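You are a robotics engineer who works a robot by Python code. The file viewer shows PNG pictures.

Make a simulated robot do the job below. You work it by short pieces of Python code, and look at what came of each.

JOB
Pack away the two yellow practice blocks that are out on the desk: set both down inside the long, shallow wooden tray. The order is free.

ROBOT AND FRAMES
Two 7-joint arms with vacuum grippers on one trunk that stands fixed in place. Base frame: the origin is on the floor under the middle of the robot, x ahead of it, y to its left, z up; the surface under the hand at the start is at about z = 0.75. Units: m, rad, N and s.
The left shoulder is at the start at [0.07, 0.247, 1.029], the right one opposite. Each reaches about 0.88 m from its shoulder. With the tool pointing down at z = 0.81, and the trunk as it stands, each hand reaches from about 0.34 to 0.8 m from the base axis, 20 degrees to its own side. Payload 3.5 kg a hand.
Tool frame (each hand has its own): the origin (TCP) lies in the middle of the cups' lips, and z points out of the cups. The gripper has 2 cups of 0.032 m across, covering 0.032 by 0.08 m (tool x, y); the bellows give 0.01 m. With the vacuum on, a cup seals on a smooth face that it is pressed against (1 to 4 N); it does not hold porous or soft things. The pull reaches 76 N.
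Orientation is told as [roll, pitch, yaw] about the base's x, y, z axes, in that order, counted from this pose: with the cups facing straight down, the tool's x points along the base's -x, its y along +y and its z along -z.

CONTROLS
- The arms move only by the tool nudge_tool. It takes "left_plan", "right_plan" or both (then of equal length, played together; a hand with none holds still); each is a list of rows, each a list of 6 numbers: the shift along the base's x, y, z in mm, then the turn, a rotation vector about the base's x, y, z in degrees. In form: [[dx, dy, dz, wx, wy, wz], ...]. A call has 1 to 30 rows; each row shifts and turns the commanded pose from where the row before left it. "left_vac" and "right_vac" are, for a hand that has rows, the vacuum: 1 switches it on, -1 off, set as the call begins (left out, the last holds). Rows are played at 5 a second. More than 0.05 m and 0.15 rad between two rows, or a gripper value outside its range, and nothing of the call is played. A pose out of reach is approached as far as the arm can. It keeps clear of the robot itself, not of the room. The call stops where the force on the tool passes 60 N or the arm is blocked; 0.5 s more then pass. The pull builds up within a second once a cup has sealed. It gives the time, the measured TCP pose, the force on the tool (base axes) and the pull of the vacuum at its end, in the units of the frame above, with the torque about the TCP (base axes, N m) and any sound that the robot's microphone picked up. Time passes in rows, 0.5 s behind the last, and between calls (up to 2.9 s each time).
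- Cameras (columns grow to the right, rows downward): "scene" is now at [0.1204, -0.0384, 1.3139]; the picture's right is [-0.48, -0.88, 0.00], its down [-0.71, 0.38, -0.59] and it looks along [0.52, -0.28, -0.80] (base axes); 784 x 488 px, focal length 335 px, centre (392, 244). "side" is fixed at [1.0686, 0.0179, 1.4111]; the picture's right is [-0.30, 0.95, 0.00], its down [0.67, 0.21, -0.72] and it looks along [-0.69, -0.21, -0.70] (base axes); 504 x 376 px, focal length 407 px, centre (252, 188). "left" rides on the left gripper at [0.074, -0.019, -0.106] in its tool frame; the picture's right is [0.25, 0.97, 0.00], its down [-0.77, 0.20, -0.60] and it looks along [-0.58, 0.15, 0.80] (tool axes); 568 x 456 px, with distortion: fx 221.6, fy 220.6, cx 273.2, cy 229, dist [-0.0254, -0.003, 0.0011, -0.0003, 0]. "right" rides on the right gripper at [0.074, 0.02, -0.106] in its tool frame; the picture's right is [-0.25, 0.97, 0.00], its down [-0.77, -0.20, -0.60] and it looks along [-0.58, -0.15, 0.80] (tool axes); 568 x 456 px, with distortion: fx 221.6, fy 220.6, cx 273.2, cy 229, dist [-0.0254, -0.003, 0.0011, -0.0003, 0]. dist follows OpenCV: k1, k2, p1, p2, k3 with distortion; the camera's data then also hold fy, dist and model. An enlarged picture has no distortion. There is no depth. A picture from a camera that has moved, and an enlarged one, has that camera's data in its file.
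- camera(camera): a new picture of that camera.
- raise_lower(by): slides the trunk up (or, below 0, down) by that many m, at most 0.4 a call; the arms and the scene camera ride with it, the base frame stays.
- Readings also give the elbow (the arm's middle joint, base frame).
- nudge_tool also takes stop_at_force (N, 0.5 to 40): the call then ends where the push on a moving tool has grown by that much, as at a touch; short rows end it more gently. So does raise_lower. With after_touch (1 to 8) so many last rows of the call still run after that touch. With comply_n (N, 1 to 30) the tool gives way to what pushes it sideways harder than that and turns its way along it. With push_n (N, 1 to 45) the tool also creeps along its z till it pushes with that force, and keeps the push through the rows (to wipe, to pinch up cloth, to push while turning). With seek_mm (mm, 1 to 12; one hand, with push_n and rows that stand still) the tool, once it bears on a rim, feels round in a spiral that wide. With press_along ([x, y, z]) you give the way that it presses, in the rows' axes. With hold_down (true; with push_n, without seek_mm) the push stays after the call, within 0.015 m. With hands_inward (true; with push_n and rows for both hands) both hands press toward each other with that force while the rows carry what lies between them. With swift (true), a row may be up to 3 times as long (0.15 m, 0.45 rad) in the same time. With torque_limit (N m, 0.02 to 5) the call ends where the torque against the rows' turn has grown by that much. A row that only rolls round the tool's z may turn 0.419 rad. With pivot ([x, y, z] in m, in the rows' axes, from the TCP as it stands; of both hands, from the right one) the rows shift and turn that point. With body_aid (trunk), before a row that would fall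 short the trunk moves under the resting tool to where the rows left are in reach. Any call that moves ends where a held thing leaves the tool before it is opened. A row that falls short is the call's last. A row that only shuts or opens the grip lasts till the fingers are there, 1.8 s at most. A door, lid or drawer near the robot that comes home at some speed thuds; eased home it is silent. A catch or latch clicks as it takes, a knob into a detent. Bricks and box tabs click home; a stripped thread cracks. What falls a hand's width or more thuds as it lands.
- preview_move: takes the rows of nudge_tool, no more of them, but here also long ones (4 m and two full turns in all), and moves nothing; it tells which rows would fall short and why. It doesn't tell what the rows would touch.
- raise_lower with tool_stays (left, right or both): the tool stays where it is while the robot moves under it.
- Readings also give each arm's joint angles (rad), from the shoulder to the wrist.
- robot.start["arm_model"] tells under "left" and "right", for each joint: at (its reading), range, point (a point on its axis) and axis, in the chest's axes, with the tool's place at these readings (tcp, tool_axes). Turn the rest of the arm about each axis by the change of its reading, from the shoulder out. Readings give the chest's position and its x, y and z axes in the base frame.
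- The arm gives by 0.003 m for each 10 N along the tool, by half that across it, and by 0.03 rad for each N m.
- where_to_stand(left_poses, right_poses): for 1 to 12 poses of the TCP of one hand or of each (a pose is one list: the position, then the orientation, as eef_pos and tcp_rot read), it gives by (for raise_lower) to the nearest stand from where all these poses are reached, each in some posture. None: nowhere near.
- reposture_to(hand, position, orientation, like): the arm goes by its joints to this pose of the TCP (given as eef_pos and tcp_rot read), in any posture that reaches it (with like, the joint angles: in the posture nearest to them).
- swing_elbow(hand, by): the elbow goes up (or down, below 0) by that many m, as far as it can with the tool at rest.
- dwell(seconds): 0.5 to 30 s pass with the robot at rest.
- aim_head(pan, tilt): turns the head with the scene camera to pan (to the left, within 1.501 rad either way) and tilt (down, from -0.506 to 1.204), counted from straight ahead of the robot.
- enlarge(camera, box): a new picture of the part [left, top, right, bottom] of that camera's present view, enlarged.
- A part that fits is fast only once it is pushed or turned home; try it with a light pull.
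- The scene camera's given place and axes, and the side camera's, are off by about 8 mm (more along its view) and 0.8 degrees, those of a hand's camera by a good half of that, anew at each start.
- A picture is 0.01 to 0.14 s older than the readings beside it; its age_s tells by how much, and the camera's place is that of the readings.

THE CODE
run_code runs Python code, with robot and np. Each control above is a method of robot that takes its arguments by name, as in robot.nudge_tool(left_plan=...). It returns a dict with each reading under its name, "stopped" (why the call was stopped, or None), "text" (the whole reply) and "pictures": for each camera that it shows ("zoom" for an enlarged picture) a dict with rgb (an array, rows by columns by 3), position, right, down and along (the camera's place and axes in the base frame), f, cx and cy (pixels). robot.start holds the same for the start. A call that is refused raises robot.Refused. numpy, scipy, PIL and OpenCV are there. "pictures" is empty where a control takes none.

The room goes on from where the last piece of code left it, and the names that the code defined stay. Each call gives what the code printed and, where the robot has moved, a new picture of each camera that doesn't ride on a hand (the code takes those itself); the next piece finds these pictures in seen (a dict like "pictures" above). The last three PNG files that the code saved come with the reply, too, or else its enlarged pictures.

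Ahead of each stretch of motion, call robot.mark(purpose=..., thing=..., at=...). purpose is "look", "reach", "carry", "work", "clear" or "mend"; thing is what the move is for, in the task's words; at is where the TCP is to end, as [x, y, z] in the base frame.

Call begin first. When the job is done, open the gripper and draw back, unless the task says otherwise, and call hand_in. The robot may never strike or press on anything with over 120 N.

Request:
begin()

```text
The code runs in /workdir/runs/start0.
clock: 0.0
left_eef_pos: [0.5608, 0.0418, 1.0646]
left_tcp_rot: [0.001, 0.001, 0.0]
left_wrist_force: [0.5, -0.1, 0.2]
left_wrist_torque: [-0.02, -0.02, 0.03]
left_pull: 0.0
left_joint angles: [2.611, -0.141, 0.543, 1.323, 0.525, -1.251, 0.035]
left_elbow: [0.2714, 0.1794, 1.3174]
right_eef_pos: [0.4882, -0.4062, 0.9927]
right_tcp_rot: [0.0, 0.0, -0.001]
right_wrist_force: [0.0, 0.4, -1.2]
right_wrist_torque: [0.0, -0.03, 0.01]
right_pull: 0.1
right_joint angles: [2.817, 0.213, -0.227, 1.819, 0.213, -0.946, -0.457]
right_elbow: [0.2064, -0.3291, 1.3496]
trunk travel left (down, up): [-0.525, 0.315]
chest position: [-0.0005, 0.0001, 1.0281]
chest axes: [[1.0, -0.0002, -0.0001], [0.0002, 1.0, 0.0001], [0.0001, -0.0001, 1.0]]
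head pan, tilt: [-0.497, 0.934]
at 0 s; pictures: scene, side
```

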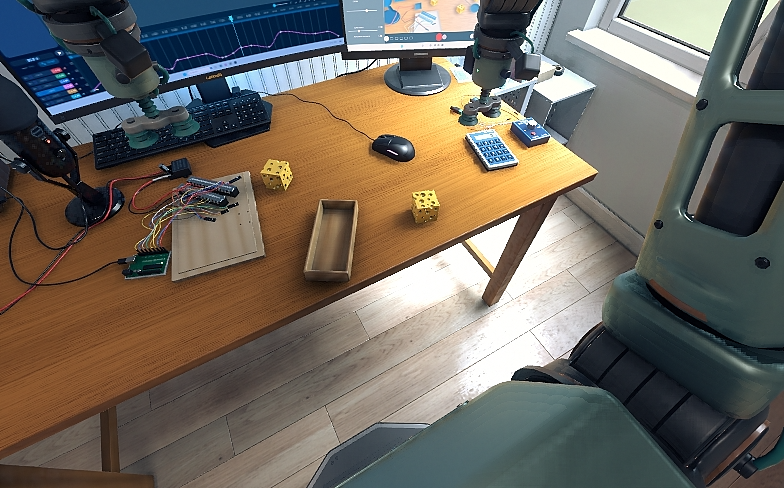

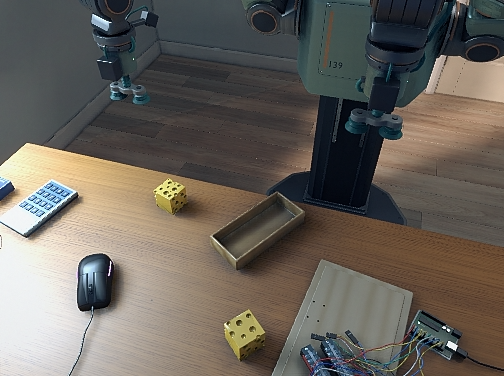

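```python
from PIL import Image
import os
print(robot.start.keys())
def save(p,name): Image.fromarray(np.asarray(p['rgb']).astype(np.uint8)).save(name)
r=robot.enlarge(camera='scene',box=[245,145,310,205]); zA=r['pictures']['zoom']; save(zA,'a.png')
r=robot.enlarge(camera='scene',box=[395,175,460,235]); zB=r['pictures']['zoom']; save(zB,'b.png')
print(r['text'])
print({k:v for k,v in zB.items() if k!='rgb'}, zB['rgb'].shape)
```

```text
dict_keys(['stopped', 'text', 'clock', 'left_eef_pos', 'left_tcp_rot', 'left_wrist_force', 'left_wrist_torque', 'left_pull', 'left_joint angles', 'left_elbow', 'right_eef_pos', 'right_tcp_rot', 'right_wrist_force', 'right_wrist_torque', 'right_pull', 'right_joint angles', 'right_elbow', 'trunk travel left (down, up)', 'chest position', 'chest axes', 'head pan, tilt', 'pictures', 'arm_model'])
8.13 times; it has an f, cx and cy of its own
{'position': array([ 0.1204, -0.0384,  1.3139]), 'right': array([-0.4781, -0.8783,  0.    ]), 'down': array([-0.706 ,  0.3843, -0.5949]), 'along': array([ 0.5226, -0.2844, -0.8038]), 'f': 2726.5, 'cx': 103.3, 'cy': 561.2, 'age_s': 0.047} (488, 784, 3)
at 0 s; pictures: a.png, b.png
```

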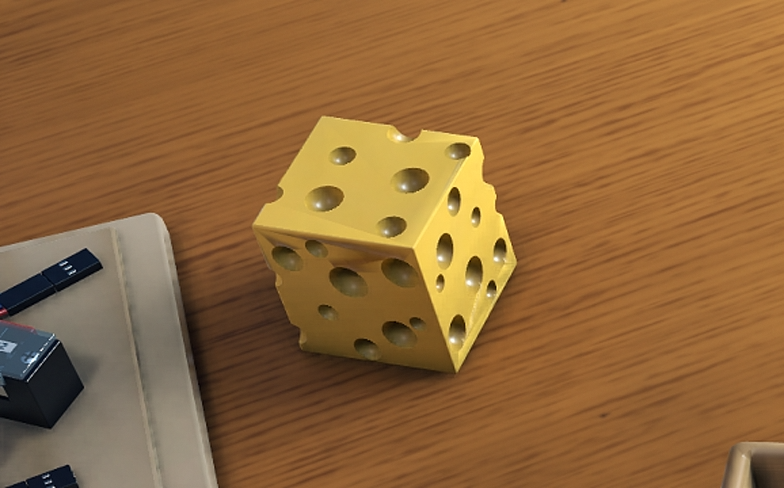

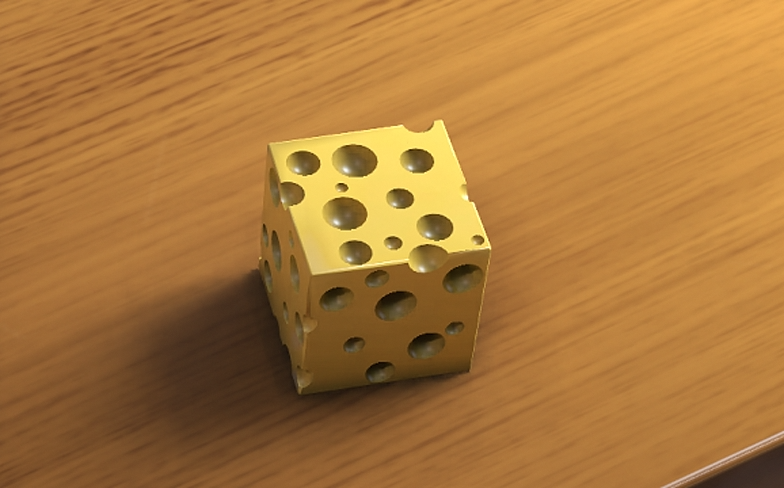

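```python
r=robot.enlarge(camera='side',box=[210,300,280,370]); sA=r['pictures']['zoom']; save(sA,'c.png')
r=robot.enlarge(camera='side',box=[140,168,200,228]); sB=r['pictures']['zoom']; save(sB,'d.png')
r=robot.enlarge(camera='side',box=[200,180,320,280]); sT=r['pictures']['zoom']; save(sT,'e.png')
print(sA['rgb'].shape,sT['rgb'].shape)
```

```text
(376, 504, 3) (376, 504, 3)
at 0 s; pictures: c.png, d.png, e.png
```

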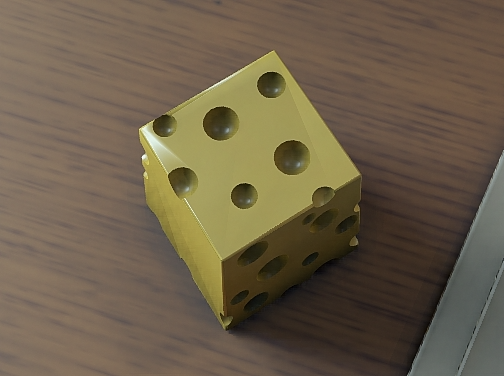

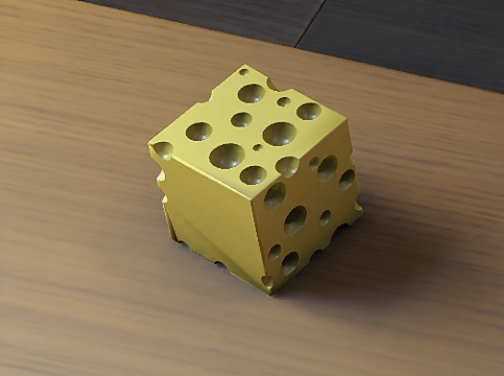

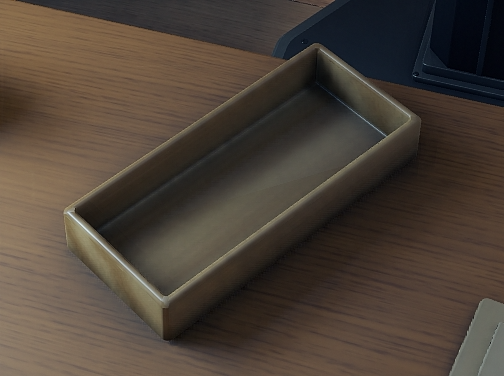

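```python
L0=robot.camera(camera='left')['pictures']['left']; save(L0,'l.png')
R0=robot.camera(camera='right')['pictures']['right']; save(R0,'r.png')
r=robot.enlarge(camera='side',box=[70,0,190,115]); sG=r['pictures']['zoom']; save(sG,'g.png')
for p in (L0,R0): print({k:v for k,v in p.items() if k!='rgb'})
print(robot.start['arm_model'])
```

```text
{'position': array([0.4857, 0.0227, 1.1699]), 'right': array([-2.529e-01,  9.675e-01, -3.000e-04]), 'down': array([0.7714, 0.2017, 0.6035]), 'along': array([ 0.584 ,  0.1524, -0.7973]), 'f': 221.6, 'cx': 273.2, 'cy': 229.0, 'fy': 220.6, 'dist': array([-0.0254, -0.003 ,  0.0011, -0.0003,  0.    ]), 'model': 'radial', 'age_s': 0.044}
{'position': array([ 0.4134, -0.3869,  1.0967]), 'right': array([0.2529, 0.9675, 0.0019]), 'down': array([ 0.771 , -0.2027,  0.6037]), 'along': array([ 0.5844, -0.1511, -0.7972]), 'f': 221.6, 'cx': 273.2, 'cy': 229.0, 'fy': 220.6, 'dist': array([-0.0254, -0.003 ,  0.0011, -0.0003,  0.    ]), 'model': 'radial', 'age_s': 0.015}
{'left': {'at': [2.61066, -0.14102, 0.54192, 1.32313, 0.52482, -1.2514, 0.03491], 'range': [[-1.15192, 2.96706], [-0.40143, 2.56563], [-2.56563, 2.56563], [0.03491, 2.51327], [-1.46608, 1.46608], [-2.00713, 2.00713], [-3.00197, 3.00197]], 'point': [[0.0698, 0.1743, 0.0001], [0.0698, 0.2468, 0.0], [0.1236, 0.2318, 0.0916], [0.2707, 0.1808, 0.2897], [0.4862, 0.0449, 0.2496], [0.5599, 0.0423, 0.2253], [0.5599, 0.0423, 0.1703]], 'axis': [[0.0, -1.0, 0.0001], [-0.8624, 0.0001, 0.5062], [-0.5011, 0.1404, -0.8539], [0.5058, 0.8482, -0.1574], [0.3137, -0.0109, 0.9495], [-0.035, -0.9994, 0.0001], [-0.0001, 0.0001, 1.0]], 'slides': [False, False, False, False, False, False, False], 'tcp': [0.5599, 0.0422, 0.0353], 'tool_axes': [[-1.0, 0.0002, -0.0001], [0.0002, 1.0, -0.0001], [0.0001,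 -0.0001, -1.0]]}, 'right': {'at': [2.81731, 0.21293, -0.22689, 1.81933, 0.21258, -0.94527, -0.4578], 'range': [[-1.15192, 2.96706], [-0.40143, 2.56563], [-2.56563, 2.56563], [0.03491, 2.51327], [-1.46608, 1.46608], [-2.00713, 2.00713], [-3.00197, 3.00197]], 'point': [[0.0698, -0.1741, 0.0001], [0.0698, -0.2466, 0.0001], [0.1032, -0.2692, 0.0994], [0.2093, -0.3289, 0.3201], [0.4315, -0.3782, 0.1987], [0.488, -0.406, 0.1533], [0.488, -0.406, 0.0983]], 'axis': [[0.0, -1.0, 0.0001], [0.9479, 0.0, -0.3184], [0.3113, -0.2112, 0.9266], [0.2788, 0.9524, 0.1234], [-0.5251, 0.2588, -0.8107], [-0.4421, -0.897, 0.0001], [0.0001, -0.0001, -1.0]], 'slides': [False, False, False, False, False, False, False], 'tcp': [0.488, -0.406, -0.0367], 'tool_axes': [[-1.0, 0.0002, -0.0001], [0.0002, 1.0, -0.0001], [0.0001, -0.0001, -1.0]]}}
at 0 s; pictures: l.png, r.png, g.png
```

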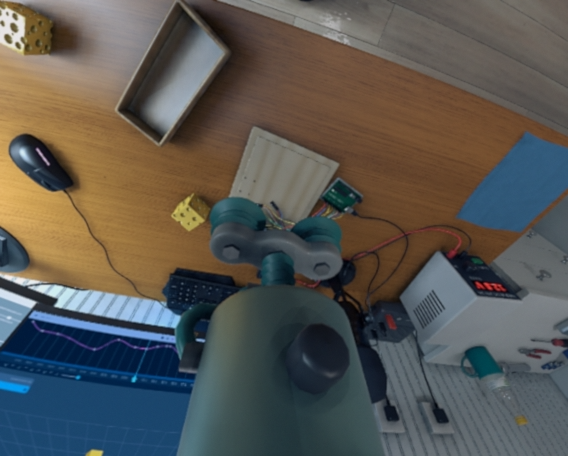

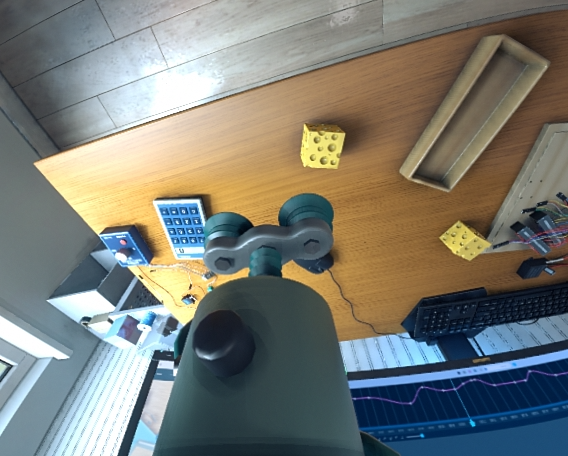

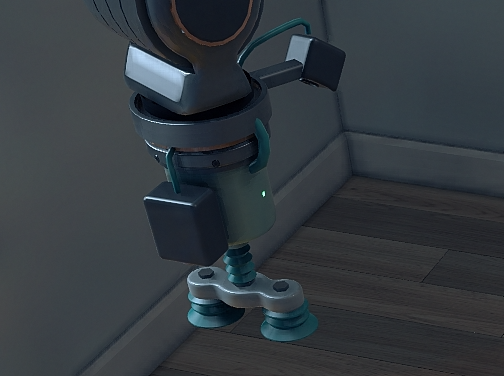

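```python
rB=robot.enlarge(camera='right',box=[285,110,365,180])['pictures']['zoom']; save(rB,'a.png')
rA=robot.enlarge(camera='right',box=[425,205,505,275])['pictures']['zoom']; save(rA,'b.png')
zT=robot.enlarge(camera='scene',box=[280,190,380,290])['pictures']['zoom']; save(zT,'c.png')
```

```text
at 0 s; pictures: a.png, b.png, c.png
```

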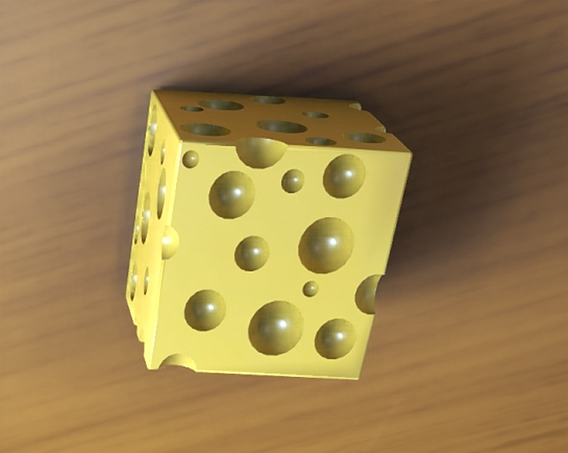

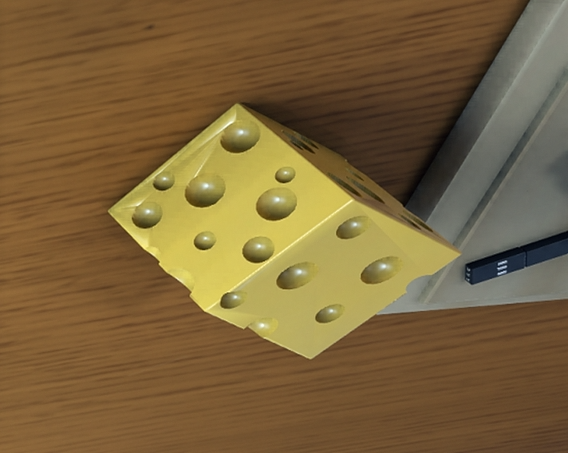

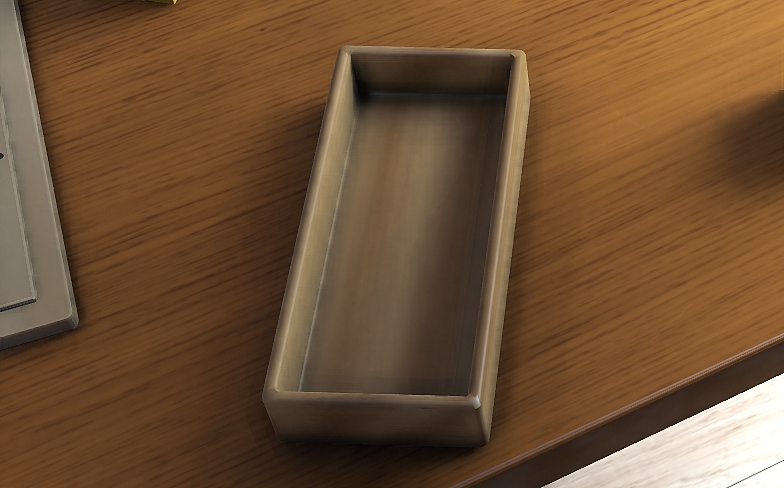

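```python
lA=robot.enlarge(camera='left',box=[155,180,230,245])['pictures']['zoom']; save(lA,'a.png')
lT=robot.enlarge(camera='left',box=[90,0,260,155])['pictures']['zoom']; save(lT,'b.png')
rT=robot.enlarge(camera='right',box=[380,20,568,200])['pictures']['zoom']; save(rT,'c.png')
```

```text
at 0 s; pictures: a.png, b.png, c.png
```

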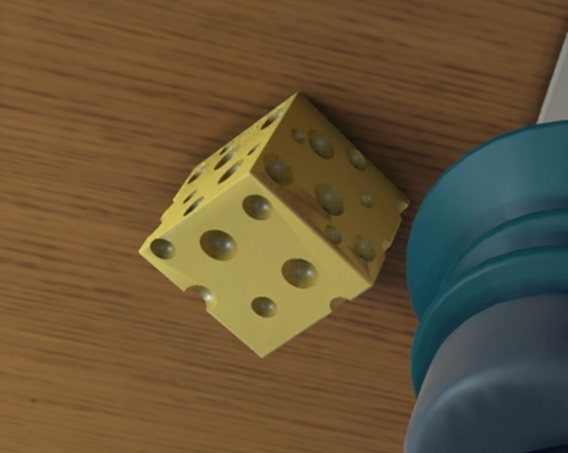

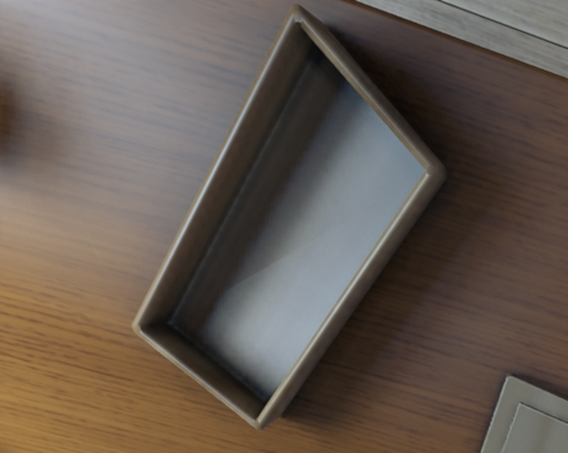

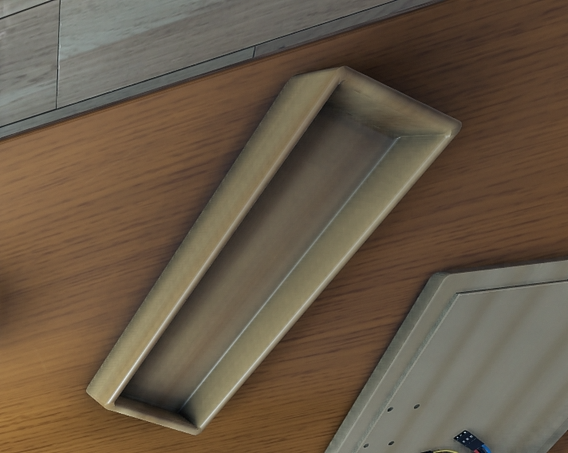

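```python
from scipy.optimize import least_squares
from scipy.spatial.transform import Rotation as Rot
np.set_printoptions(precision=4,suppress=True)
def camR(p):
    M=np.array([p['right'],p['down'],p['along']],float)
    u,s,vt=np.linalg.svd(M); return u@vt
def proj(p,X,corr=None):
    M=camR(p); c=np.array(p['position'],float)
    if corr is not None:
        c=c+corr[:3]; M=M@Rot.from_rotvec(corr[3:]).as_matrix().T
    q=(np.asarray(X)-c)@M.T
    return np.stack([p['f']*q[...,0]/q[...,2]+p['cx'],p.get('fy',p['f'])*q[...,1]/q[...,2]+p['cy']],-1)
def ray(p,uv,corr=None):
    M=camR(p); c=np.array(p['position'],float)
    if corr is not None:
        c=c+corr[:3]; M=M@Rot.from_rotvec(corr[3:]).as_matrix().T
    d=np.array([(uv[0]-p['cx'])/p['f'],(uv[1]-p['cy'])/p.get('fy',p['f']),1.])@M
    return c,d/np.linalg.norm(d)
obs=[
('scene',zA,{'A1':(323,116),'A2':(478,137),'A3':(416,249),'A4':(253,225),'A2b':(517,262),'A3b':(456,373)}),
('side',sA,{'A1':(221,260),'A2':(140,128),'A3':(274,51),'A4':(361,175),'A1b':(225,331)}),
('left',lA,{'A1':(262,357),'A2':(138,251),'A3':(251,172),'A4':(373,285),'A3b':(299,92),'A4b':(410,203)}),
('right',rA,{'A1':(311,358),'A2':(205,310),'A3':(353,199),'A4':(461,254),'A2b':(108,210),'A3b':(239,102)}),
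('scene',zB,{'B1':(268,143),'B2':(442,120),'B3':(491,248),'B4':(311,275),'B3b':(470,372),'B4b':(301,394)}),
('side',sB,{'B1':(251,197),'B2':(149,143),'B3':(246,65),'B4':(347,118),'B1b':(271,294)}),
('right',rB,{'B1':(359,379),'B2':(147,368),'B3':(182,141),'B4':(412,152),'B3b':(153,90)}),
('scene',zT,{'T1':(341,45),'T2':(526,50),'T3':(481,405),'T4':(263,398),'T3b':(489,446),'T4b':(277,440)}),
('side',sT,{'T1':(165,304),'T2':(63,211),'T3':(317,42),'T4':(422,118),'T1b':(166,341),'T2b':(67,245)}),
('left',lT,{'T1':(259,430),'T2':(131,328),'T3':(297,3),'T4':(447,172)}),
('right',rT,{'T1':(198,435),'T2':(106,407),'T3':(343,65),'T4':(462,123),'T2b':(86,391),'T3b':(292,77)}),
]
cams=['scene','side','left','right']
def boxpts(n,cx,cy,yaw,a,b,h,z0):
    u=np.array([np.cos(yaw),np.sin(yaw),0]); v=np.array([-np.sin(yaw),np.cos(yaw),0]); c=np.array([cx,cy,z0])
    o={}
    for k,(su,sv) in {'1':(1,1),'2':(1,-1),'3':(-1,-1),'4':(-1,1)}.items():
        P=c+su*a/2*u+sv*b/2*v; o[n+k+'b']=P; o[n+k]=P+[0,0,h]
    return o
def model(x):
    z0=x[0]; o={}
    o.update(boxpts('A',*x[1:7],z0)); o.update(boxpts('B',*x[7:13],z0)); o.update(boxpts('T',*x[13:19],z0)); return o
def res(x):
    o=model(x); r=[]
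    for cn,p,d in obs:
        c=x[19+6*cams.index(cn):25+6*cams.index(cn)]
        for k,uv in d.items():
            r+=list((proj(p,o[k],c)-uv)/(5 if k[0]=='T' else 2))
    for i,cn in enumerate(cams):
        c=x[19+6*i:25+6*i]; s=1 if i<2 else .55
        r+=list(c[:3]/(.005*s))+list(c[3:]/(.008*s))
    return np.array(r)
x0=np.r_[.75,.66,-.08,-.8,.045,.045,.045,.45,-.33,-.3,.045,.045,.045,.47,-.12,-.5,.18,.08,.035,np.zeros(24)]
s=least_squares(res,x0); X=s.x
cov=np.linalg.inv(s.jac.T@s.jac); sd=np.sqrt(np.diag(cov))
print(s.cost,len(s.fun)); print('z0',X[0],sd[0])
for n,i in (('A',1),('B',7),('T',13)): print(n,X[i:i+6],np.degrees(X[i+2]),sd[i:i+6])
print(X[19:].reshape(4,6))
CORR={c:X[19+6*i:25+6*i] for i,c in enumerate(cams)}
```

```text
12.76283809801156 146
z0 0.7446288928328022 0.003375084584877594
A [ 0.7796 -0.0862 -0.7035  0.0481  0.0483  0.0479] -40.30768243056845 [0.0026 0.0021 0.0052 0.0004 0.0004 0.0005]
B [ 0.5237 -0.341  -0.3096  0.0482  0.0479  0.0483] -17.738469558859393 [0.002  0.0022 0.0052 0.0005 0.0004 0.0006]
T [ 0.5468 -0.1319 -0.5349  0.1886  0.0839  0.031 ] -30.649172643144535 [0.0021 0.002  0.0061 0.0016 0.0012 0.0012]
[[-0.0045  0.0044  0.0014 -0.0003  0.0024 -0.0025]
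 [ 0.0029  0.0008 -0.0012 -0.0006 -0.0031  0.0008]
 [ 0.0004 -0.0038 -0.0006 -0.0043  0.0015  0.0034]
 [ 0.0001  0.0022  0.0005  0.0022  0.0008 -0.0015]]
at 0 s; pictures: none, as the robot has not moved
```

```python
import cv2
O=model(X)
def rect(p,cn,i,S=10,ext=.03):
    cx,cy,yaw,a,b,h=X[i:i+6]
    u=np.array([np.cos(yaw),np.sin(yaw),0]); v=np.array([-np.sin(yaw),np.cos(yaw),0]); c=np.array([cx,cy,X[0]+h])
    n=int(2*ext*1000*S); g=(np.arange(n)-n/2)/S/1000
    P=c+(-g)[:,None,None]*u+(-g)[None,:,None]*v   # up = +u, left = +v
    uv=proj(p,P,CORR[cn]).astype(np.float32)
    return cv2.remap(np.asarray(p['rgb']).astype(np.uint8),uv[...,0],uv[...,1],cv2.INTER_CUBIC)
ia=rect(sA,'side',1); ib=rect(rB,'right',7)
for im in (ia,ib): cv2.circle(im,(300,300),160,(255,0,0),1)
Image.fromarray(np.hstack([ia,ib])).save('a.png')
for yaw in (0,-.7,.87,1.57,-1.57):
  for P in ([.78,-.086,.792],[.757,-.092,.792],[.75,-.093,.792]):
    try: print(yaw,P,robot.where_to_stand(right_poses=[P+[0,0,yaw]])['text'])
    except Exception as e: print(e)
```

```text
0 [0.78, -0.086, 0.792] by: None
0 [0.757, -0.092, 0.792] by: None
0 [0.75, -0.093, 0.792] by: None
-0.7 [0.78, -0.086, 0.792] by: None
-0.7 [0.757, -0.092, 0.792] by: None
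-0.7 [0.75, -0.093, 0.792] by: None
0.87 [0.78, -0.086, 0.792] by: None
0.87 [0.757, -0.092, 0.792] by: None
0.87 [0.75, -0.093, 0.792] by: None
1.57 [0.78, -0.086, 0.792] by: None
1.57 [0.757, -0.092, 0.792] by: None
1.57 [0.75, -0.093, 0.792] by: None
-1.57 [0.78, -0.086, 0.792] by: None
-1.57 [0.757, -0.092, 0.792] by: None
-1.57 [0.75, -0.093, 0.792] by: None
at 0 s; pictures: scene, side, a.png
```

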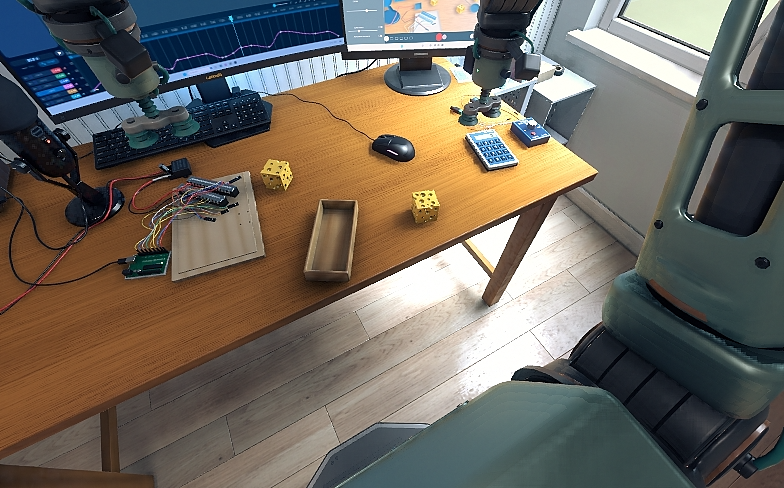

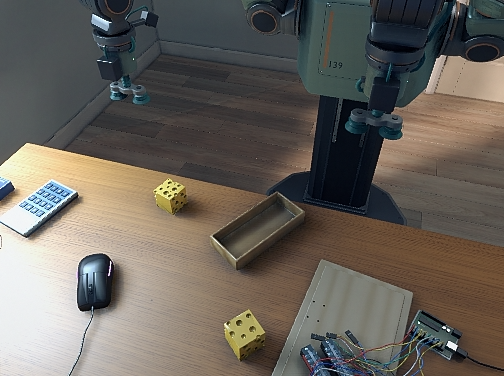

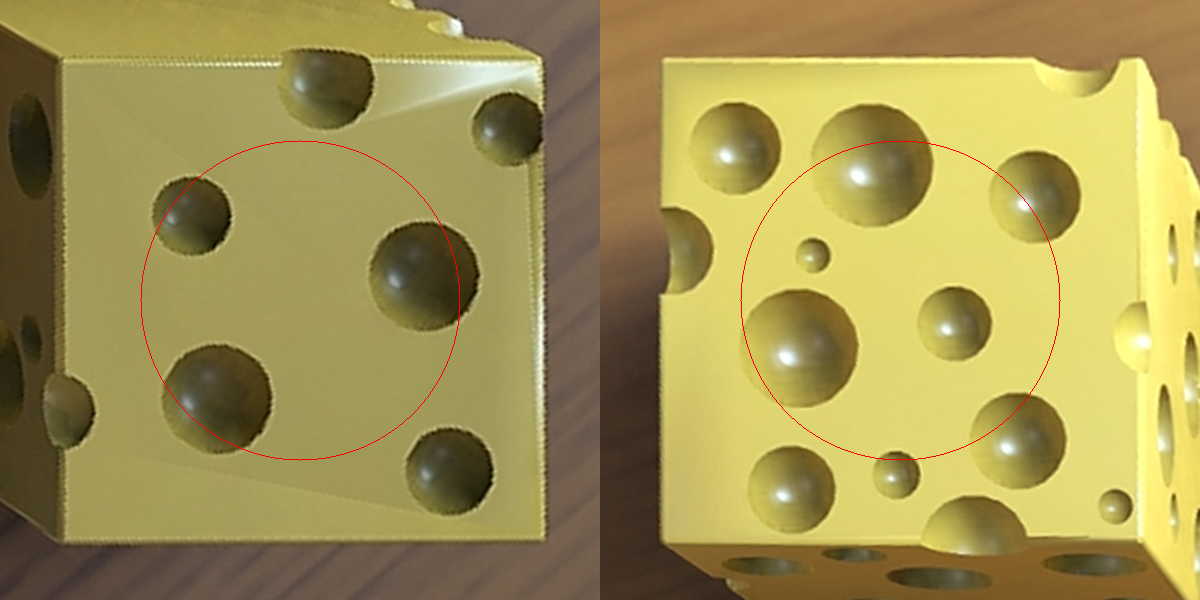

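```python
st=robot.start
pR=np.array(st['right_eef_pos']); pL=np.array(st['left_eef_pos'])
for P in ([.78,-.086,.792],[.757,-.092,.792],[.75,-.093,.792],[.74,-.095,.792],[.73,-.097,.792]):
    d=(np.array(P)-pR)*1000
    print(P,robot.preview_move(right_plan=[list(d)+[0,0,0]])['text'])
d=(np.array([.757,-.075,.792])-pL)*1000
print(robot.preview_move(left_plan=[list(d)+[0,0,0]])['text'])
```

```text
[0.78, -0.086, 0.792] right hand would fall short: row 1 (row 1: the arm is stretched; short by 0.047 m and 0.0 rad; no clear posture reaches the last pose from here; it does with the tool turned by [0.0, -0.524, 0.0] rad about the base axes; with body_aid the robot looks for a place from which the rows are in reach)
[0.757, -0.092, 0.792] right hand would fall short: row 1 (row 1: the arm is stretched; short by 0.016 m and 0.0 rad; no clear posture reaches the last pose from here; it does with the tool turned by [0.367, -0.367, 0.0] rad about the base axes; with body_aid the robot looks for a place from which the rows are in reach)
[0.75, -0.093, 0.792] right hand would fall short: row 1 (row 1: the arm is stretched; short by 0.006 m and 0.0 rad; no clear posture reaches the last pose from here; it does with the tool turned by [0.367, -0.367, 0.0] rad about the base axes; with body_aid the robot looks for a place from which the rows are in reach)
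[0.74, -0.095, 0.792] every row is in reach
[0.73, -0.097, 0.792] every row is in reach
left hand would fall short: row 1 (row 1: the arm would meet the robot's body; short by 0.171 m and 0.0 rad; no clear posture reaches the last pose from here; with body_aid the robot looks for a place from which the rows are in reach)
at 0 s; pictures: scene, side
```

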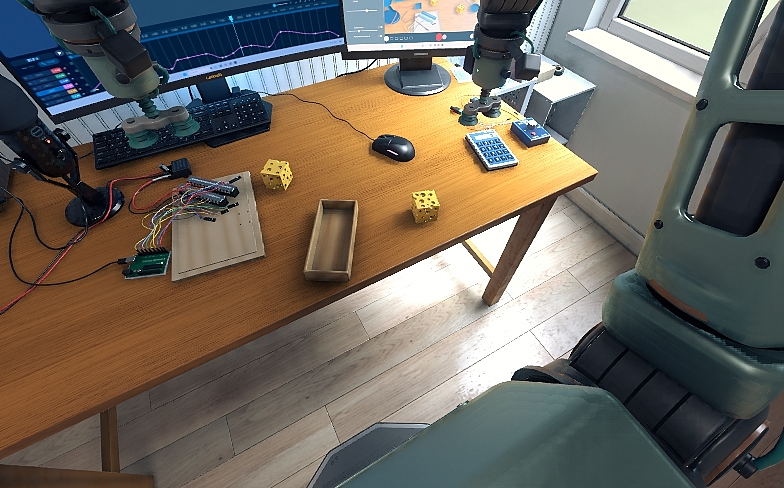

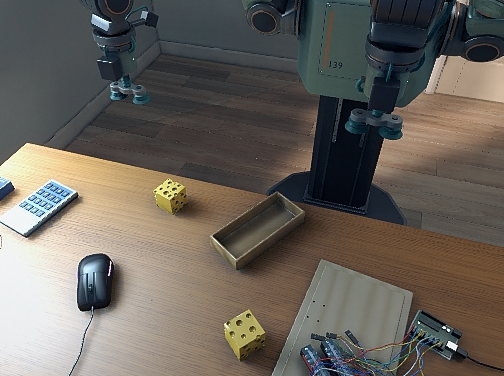

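```python
R0t=np.diag([-1.,1,-1])
last=dict(st)
def pose(r=None):
    r=r or last
    return np.array(r['right_eef_pos'],float),Rot.from_euler('xyz',r['right_tcp_rot'])
def rows_from(P,Rs):
    out=[]
    for i in range(1,len(P)):
        out.append([float(v) for v in np.r_[(P[i]-P[i-1])*1000,np.degrees((Rs[i]*Rs[i-1].inv()).as_rotvec())]])
    return out
def bez(C,t):
    C=[np.array(c,float) for c in C]
    while len(C)>1: C=[a*(1-t)+b*t for a,b in zip(C[:-1],C[1:])]
    return C[0]
def path(C,Ra,Rb,n,r0=0.,r1=1.):
    tt=np.linspace(0,1,400); Q=np.array([bez(C,t) for t in tt])
    sl=np.r_[0,np.cumsum(np.linalg.norm(np.diff(Q,axis=0),axis=1))]; sl/=sl[-1]
    u=np.linspace(0,1,n+1); s_=u*u*(3-2*u)
    P=np.array([[np.interp(a,sl,Q[:,k]) for k in range(3)] for a in s_])
    w=np.clip((u-r0)/(r1-r0),0,1); w=w*w*(3-2*w)
    rv=(Rb*Ra.inv()).as_rotvec()
    return P,[Rot.from_rotvec(rv*a)*Ra for a in w]
def show(r):
    global last
    last=r
    print(r['stopped'],'|',*[f"{k}={r[k]}" for k in ('clock','right_eef_pos','right_tcp_rot','right_wrist_force','right_wrist_torque','right_pull','right_joint angles','chest position') if k in r])
    for ln in r['text'].splitlines():
        if not ln.startswith(('left_','right_','chest','clock','trunk','head')): print('  >',ln)
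CUP=np.array([0,.024,0])   # the +y cup, in base axes at zero orientation
RB=Rot.from_euler('z',X[9]); cB=np.array([X[7],X[8],X[0]+.048])
tB=cB-RB.apply(CUP); hov=tB+[0,0,.035]
p0,r0=pose()
P,Rs=path([p0,hov+[0,0,.08],hov],r0,RB,8)
rows=rows_from(P,Rs); print(np.array(rows))
print(robot.preview_move(right_plan=rows)['text'])
robot.mark(purpose='reach',thing='near yellow practice block',at=[float(v) for v in tB])
show(robot.nudge_tool(right_plan=rows))
h1=robot.camera(camera='right')['pictures']['right']; save(h1,'a.png')
h1z=robot.enlarge(camera='right',box=[200,90,400,270])['pictures']['zoom']; save(h1z,'b.png')
s1z=robot.enlarge(camera='side',box=[120,140,220,228])['pictures']['zoom']; save(s1z,'c.png')
```

```text
[[  2.1101   3.1695  -6.4783   0.       0.      -0.7597]
 [  5.2748   7.9231 -17.3727   0.       0.      -2.0029]
 [  6.6618  10.0064 -25.2912   0.       0.      -2.8318]
 [  6.2995   9.4623 -30.0155   0.       0.      -3.2462]
 [  4.6156   6.933  -30.9928   0.       0.      -3.2462]
 [  2.443    3.6695 -27.6472   0.       0.      -2.8318]
 [  0.7491   1.1252 -19.76     0.       0.      -2.0029]
 [  0.0621   0.0932  -7.5134   0.       0.      -0.7597]]
every row is in reach
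None | clock=2.1 right_eef_pos=[0.5169, -0.3644, 0.8265] right_tcp_rot=[0.003, 0.0, -0.307] right_wrist_force=[-0.1, 0.0, -0.3] right_wrist_torque=[-0.05, 0.02, 0.0] right_pull=0.2 right_joint angles=[2.466, 0.291, -0.049, 1.862, 0.225, -0.564, -0.037] chest position=[-0.0006, -0.0001, 1.0281]
  > right joints allow a turn about the tool's z of: [3.316, -3.316]
at 2 s; pictures: scene, side, a.png, b.png, c.png
```

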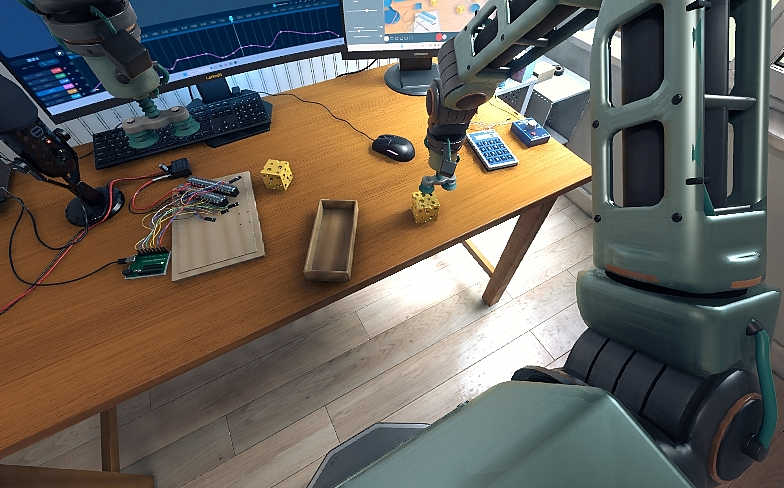

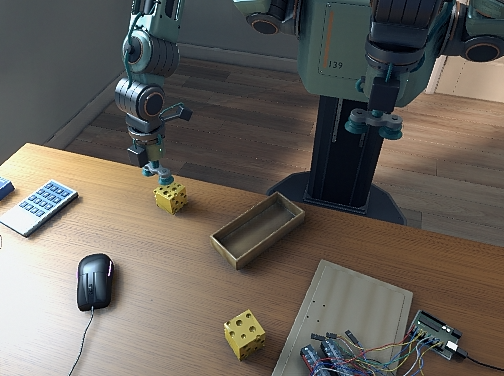

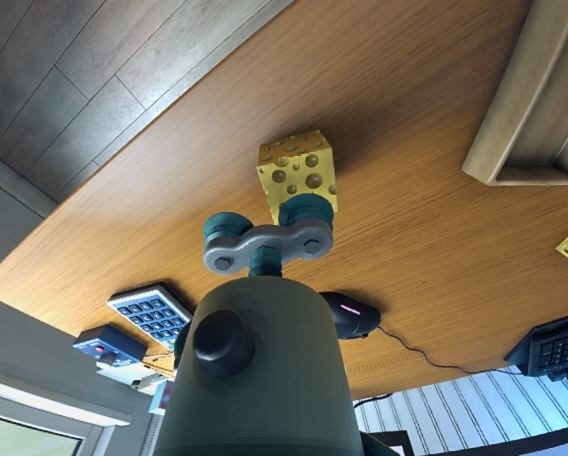

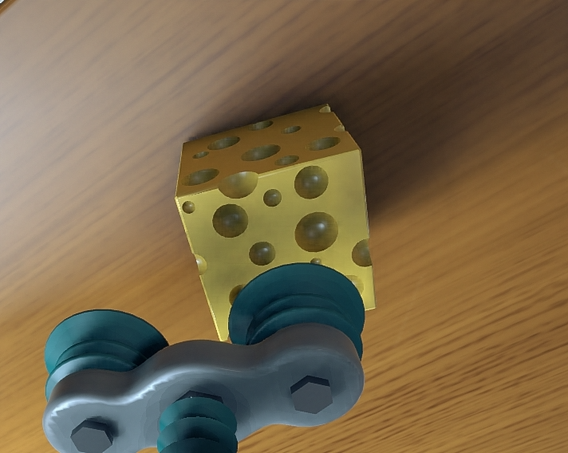

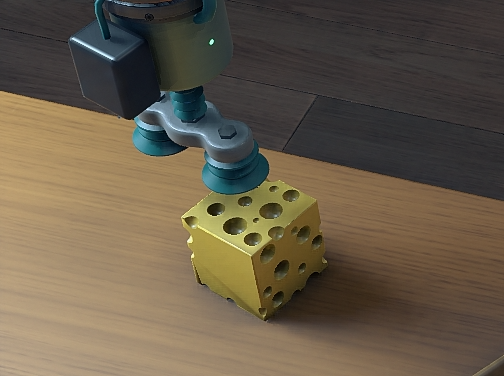

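```python
obs.append(('right',h1z,{'B3':(176,197),'B4':(360,149),'B1':(375,307),'B3b':(183,142),'B4b':(328,103)}))
def wcorr(p,c):
    M=camR(p); return np.r_[M.T@c[:3],M.T@c[3:]]
def res(x):
    o=model(x); r=[]
    for cn,p,d in obs:
        c=wcorr(p,x[19+6*cams.index(cn):25+6*cams.index(cn)])
        for k,uv in d.items():
            if isinstance(k,tuple): r+=list((proj(p,np.array(k),c)-uv)/2)
            else: r+=list((proj(p,o[k],c)-uv)/(5 if k[0]=='T' else 2))
    for i,cn in enumerate(cams):
        c=x[19+6*i:25+6*i]; s=1 if i<2 else .55
        r+=list(c[:3]/(.005*s))+list(c[3:]/(.008*s))
    return np.array(r)
def fit():
    global X
    s=least_squares(res,X); X=s.x
    sd=np.sqrt(np.diag(np.linalg.inv(s.jac.T@s.jac)))
    print(s.cost,len(s.fun),'z0',X[0],sd[0])
    for n,i in (('A',1),('B',7),('T',13)): print(n,X[i:i+6],np.degrees(X[i+2]),sd[i:i+3])
fit()
def cc(p,cn): return wcorr(p,X[19+6*cams.index(cn):25+6*cams.index(cn)])
def overlay(p,cn,r=None,extra=[],sc=2):
    im=cv2.resize(np.asarray(p['rgb']).astype(np.uint8),None,fx=sc,fy=sc,interpolation=cv2.INTER_CUBIC)
    t,Rr=pose(r); a=np.linspace(0,2*np.pi,40)
    for sy in (1,-1):
        Q=t+Rr.apply(np.c_[.016*np.cos(a),sy*.024+.016*np.sin(a),0*a])
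        cv2.polylines(im,[(proj(p,Q,cc(p,cn))*sc).astype(np.int32)],True,(255,0,0),1)
    for Q in extra: cv2.polylines(im,[(proj(p,np.array(Q),cc(p,cn))*sc).astype(np.int32)],True,(0,255,0),1)
    return im
O=model(X); ex=[[O['B'+k] for k in '1234']]
Image.fromarray(overlay(h1z,'right',extra=ex)).save('a.png'); Image.fromarray(overlay(s1z,'side',extra=ex)).save('b.png')
```

```text
14.899440155256446 156 z0 0.7464399342508582 0.0027901341118835602
A [ 0.7759 -0.086  -0.7042  0.0479  0.0481  0.0476] -40.34650839660242 [0.0018 0.0016 0.0051]
B [ 0.521  -0.3394 -0.3101  0.0479  0.0477  0.0483] -17.766570841484445 [0.0014 0.0015 0.0049]
T [ 0.5442 -0.1313 -0.5358  0.1877  0.0835  0.031 ] -30.69833568504113 [0.0015 0.0015 0.0061]
at 2 s; pictures: a.png, b.png
```

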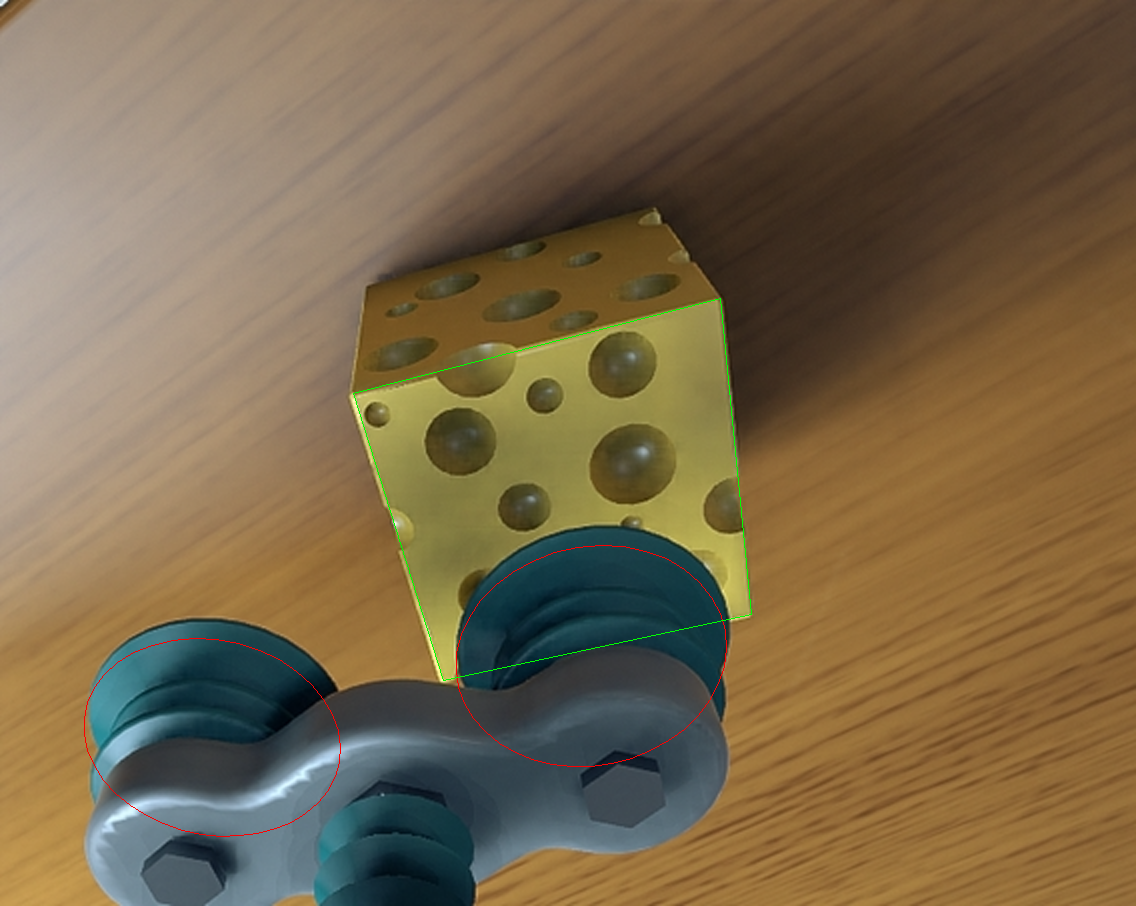

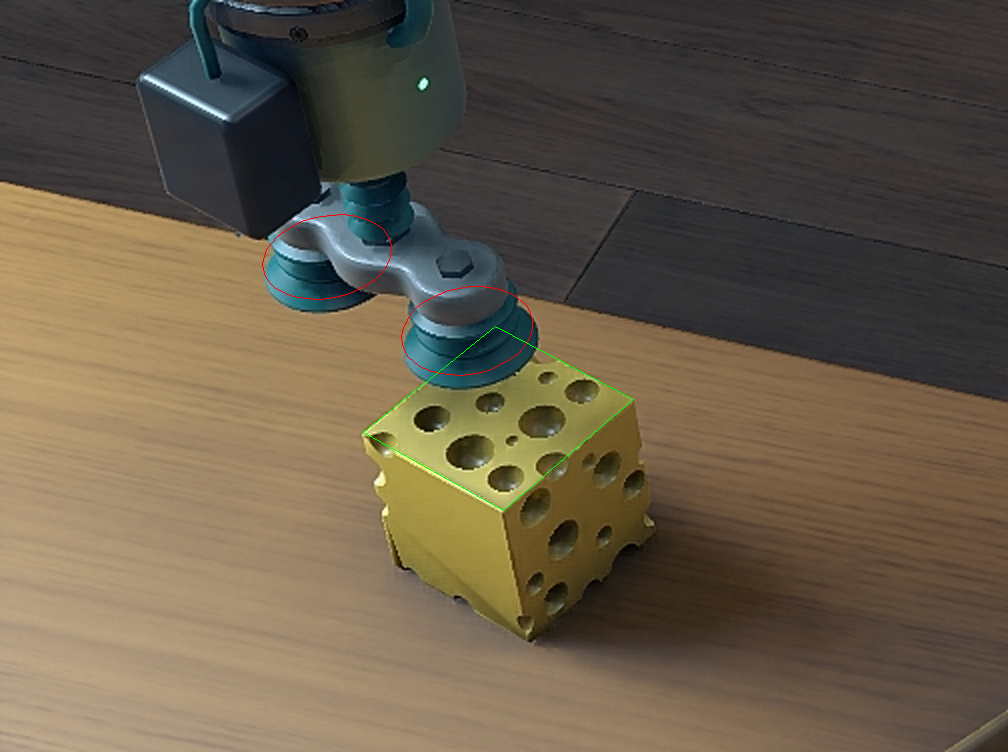

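```python
cB=np.array([X[7],X[8],.798]); tB=cB-RB.apply(CUP)
p0,r0=pose(); d=(tB-p0)*1000
rows=[[d[0]/4,d[1]/4,-5,0,0,0]]*4+[[0,0,-4,0,0,0]]+[[0,0,-2.5,0,0,0]]*6
rows=[[float(v) for v in r] for r in rows]
robot.mark(purpose='reach',thing='near yellow practice block',at=[float(v) for v in tB])
show(robot.nudge_tool(right_plan=rows,right_vac=1,stop_at_force=3))
save(robot.enlarge(camera='side',box=[120,140,220,228])['pictures']['zoom'],'c.png')
```

```text
stopped in row 7 (right hand): the force on the tool changed by as much as was asked; the commanded pose now lies on the row's line, as far along as the tool got | clock=4.0 right_eef_pos=[0.5134, -0.3624, 0.8025] right_tcp_rot=[0.033, 0.0, -0.309] right_wrist_force=[0.1, 0.4, 0.9] right_wrist_torque=[0.81, -0.29, 0.05] right_pull=37.8 right_joint angles=[2.419, 0.319, -0.045, 1.871, 0.202, -0.504, -0.04] chest position=[-0.0006, 0.0002, 1.0281]
  > right joints allow a turn about the tool's z of: [3.316, -3.316]
  > stopped in row 7 (right hand): the force on the tool changed by as much as was asked; the commanded pose now lies on the row's line, as far along as the tool got
at 4 s; pictures: scene, side, c.png
```

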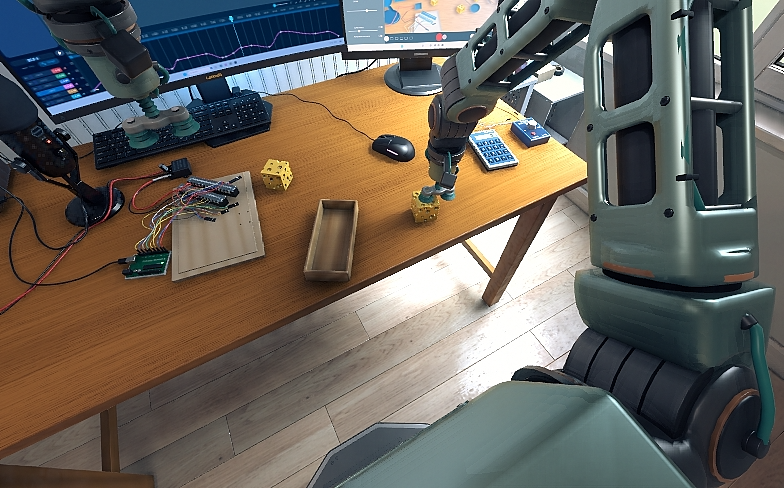

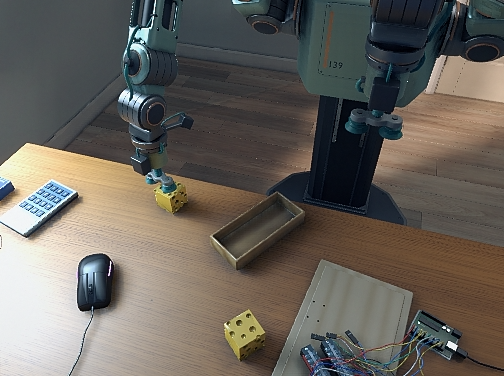

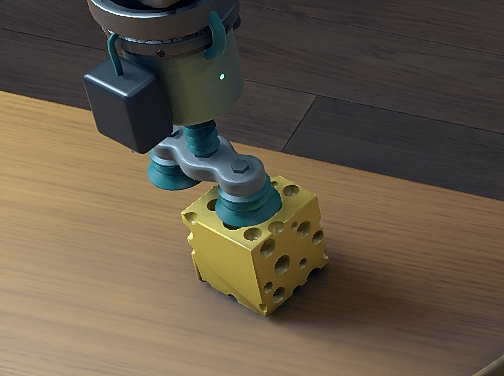

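```python
h2z=robot.enlarge(camera='right',box=[200,110,400,290])['pictures']['zoom']; save(h2z,'a.png')
s2z=robot.enlarge(camera='side',box=[140,168,200,228])['pictures']['zoom']; save(s2z,'b.png')
z2z=robot.enlarge(camera='scene',box=[395,175,460,235])['pictures']['zoom']; save(z2z,'c.png')
```

```text
at 4 s; pictures: a.png, b.png, c.png
```

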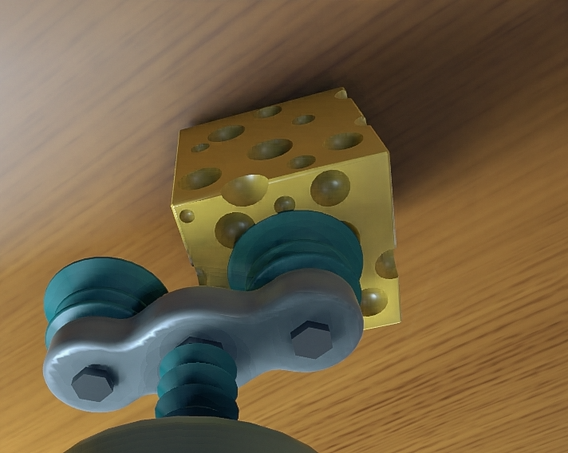

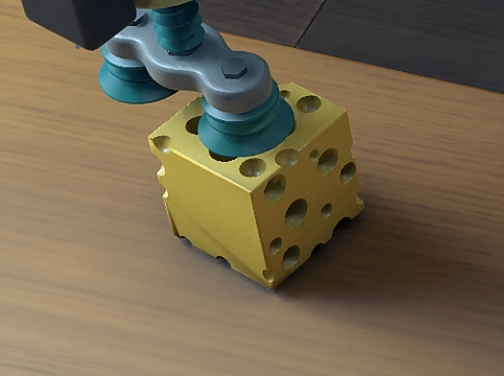

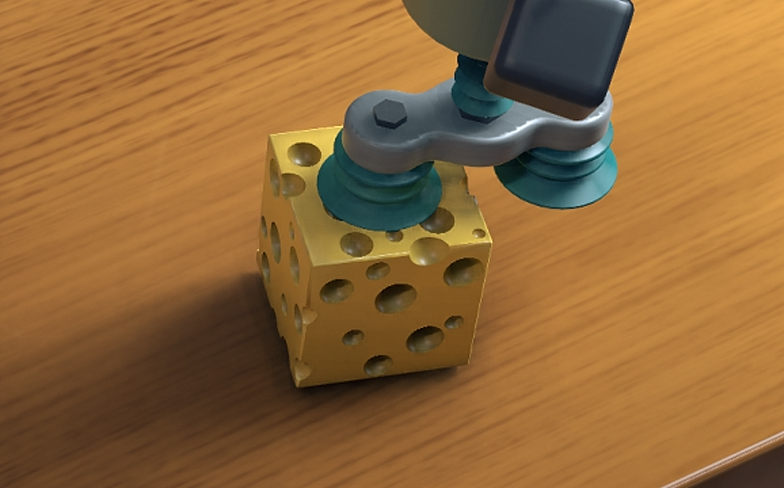

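```python
uT=np.array([np.cos(X[15]),np.sin(X[15]),0]); vT=np.array([-uT[1],uT[0],0]); cT=np.array([X[13],X[14],0])
RT=Rot.from_euler('z',X[15])
slotB=cT-.040*uT+[0,0,.806]; tPB=slotB-RT.apply(CUP); hov=tPB+[0,0,.032]
p0,r0=pose()
P,Rs=path([p0,p0+[0,0,.13],hov+[0,0,.085],hov],r0,RT,12,.1,.85)
rows=rows_from(P,Rs); print(P); print(np.abs(np.array(rows)).max(0))
print(robot.preview_move(right_plan=rows)['text'])
robot.mark(purpose='carry',thing='near yellow practice block',at=[float(v) for v in tPB])
show(robot.nudge_tool(right_plan=rows))
h3=robot.camera(camera='right')['pictures']['right']; save(h3,'a.png')
s3z=robot.enlarge(camera='side',box=[200,160,330,280])['pictures']['zoom']; save(s3z,'b.png')
z3z=robot.enlarge(camera='scene',box=[280,190,380,290])['pictures']['zoom']; save(z3z,'c.png')
```

```text
[[ 0.5134 -0.3624  0.8025]
 [ 0.5134 -0.3622  0.8087]
 [ 0.5132 -0.3597  0.8256]
 [ 0.5125 -0.3499  0.8494]
 [ 0.5111 -0.3283  0.8733]
 [ 0.5089 -0.2963  0.8909]
 [ 0.5063 -0.2585  0.8999]
 [ 0.5036 -0.2197  0.9004]
 [ 0.5011 -0.1838  0.8932]
 [ 0.4992 -0.1549  0.879 ]
 [ 0.498  -0.1374  0.8603]
 [ 0.4976 -0.1319  0.8442]
 [ 0.4976 -0.1315  0.838 ]]
[ 2.6625 38.7983 23.9177  0.2863  0.1287  2.1523]
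every row is in reach
None | clock=6.9 right_eef_pos=[0.4969, -0.1319, 0.838] right_tcp_rot=[-0.023, -0.005, -0.537] right_wrist_force=[-0.2, 0.4, -0.6] right_wrist_torque=[0.8, -0.46, 0.0] right_pull=37.9 right_joint angles=[2.452, -0.01, 0.407, 1.92, 0.314, -0.562, 0.696] chest position=[-0.0006, 0.0002, 1.0281]
  > right joints allow a turn about the tool's z of: [2.443, -2.443]
at 7 s; pictures: scene, side, a.png, b.png, c.png
```

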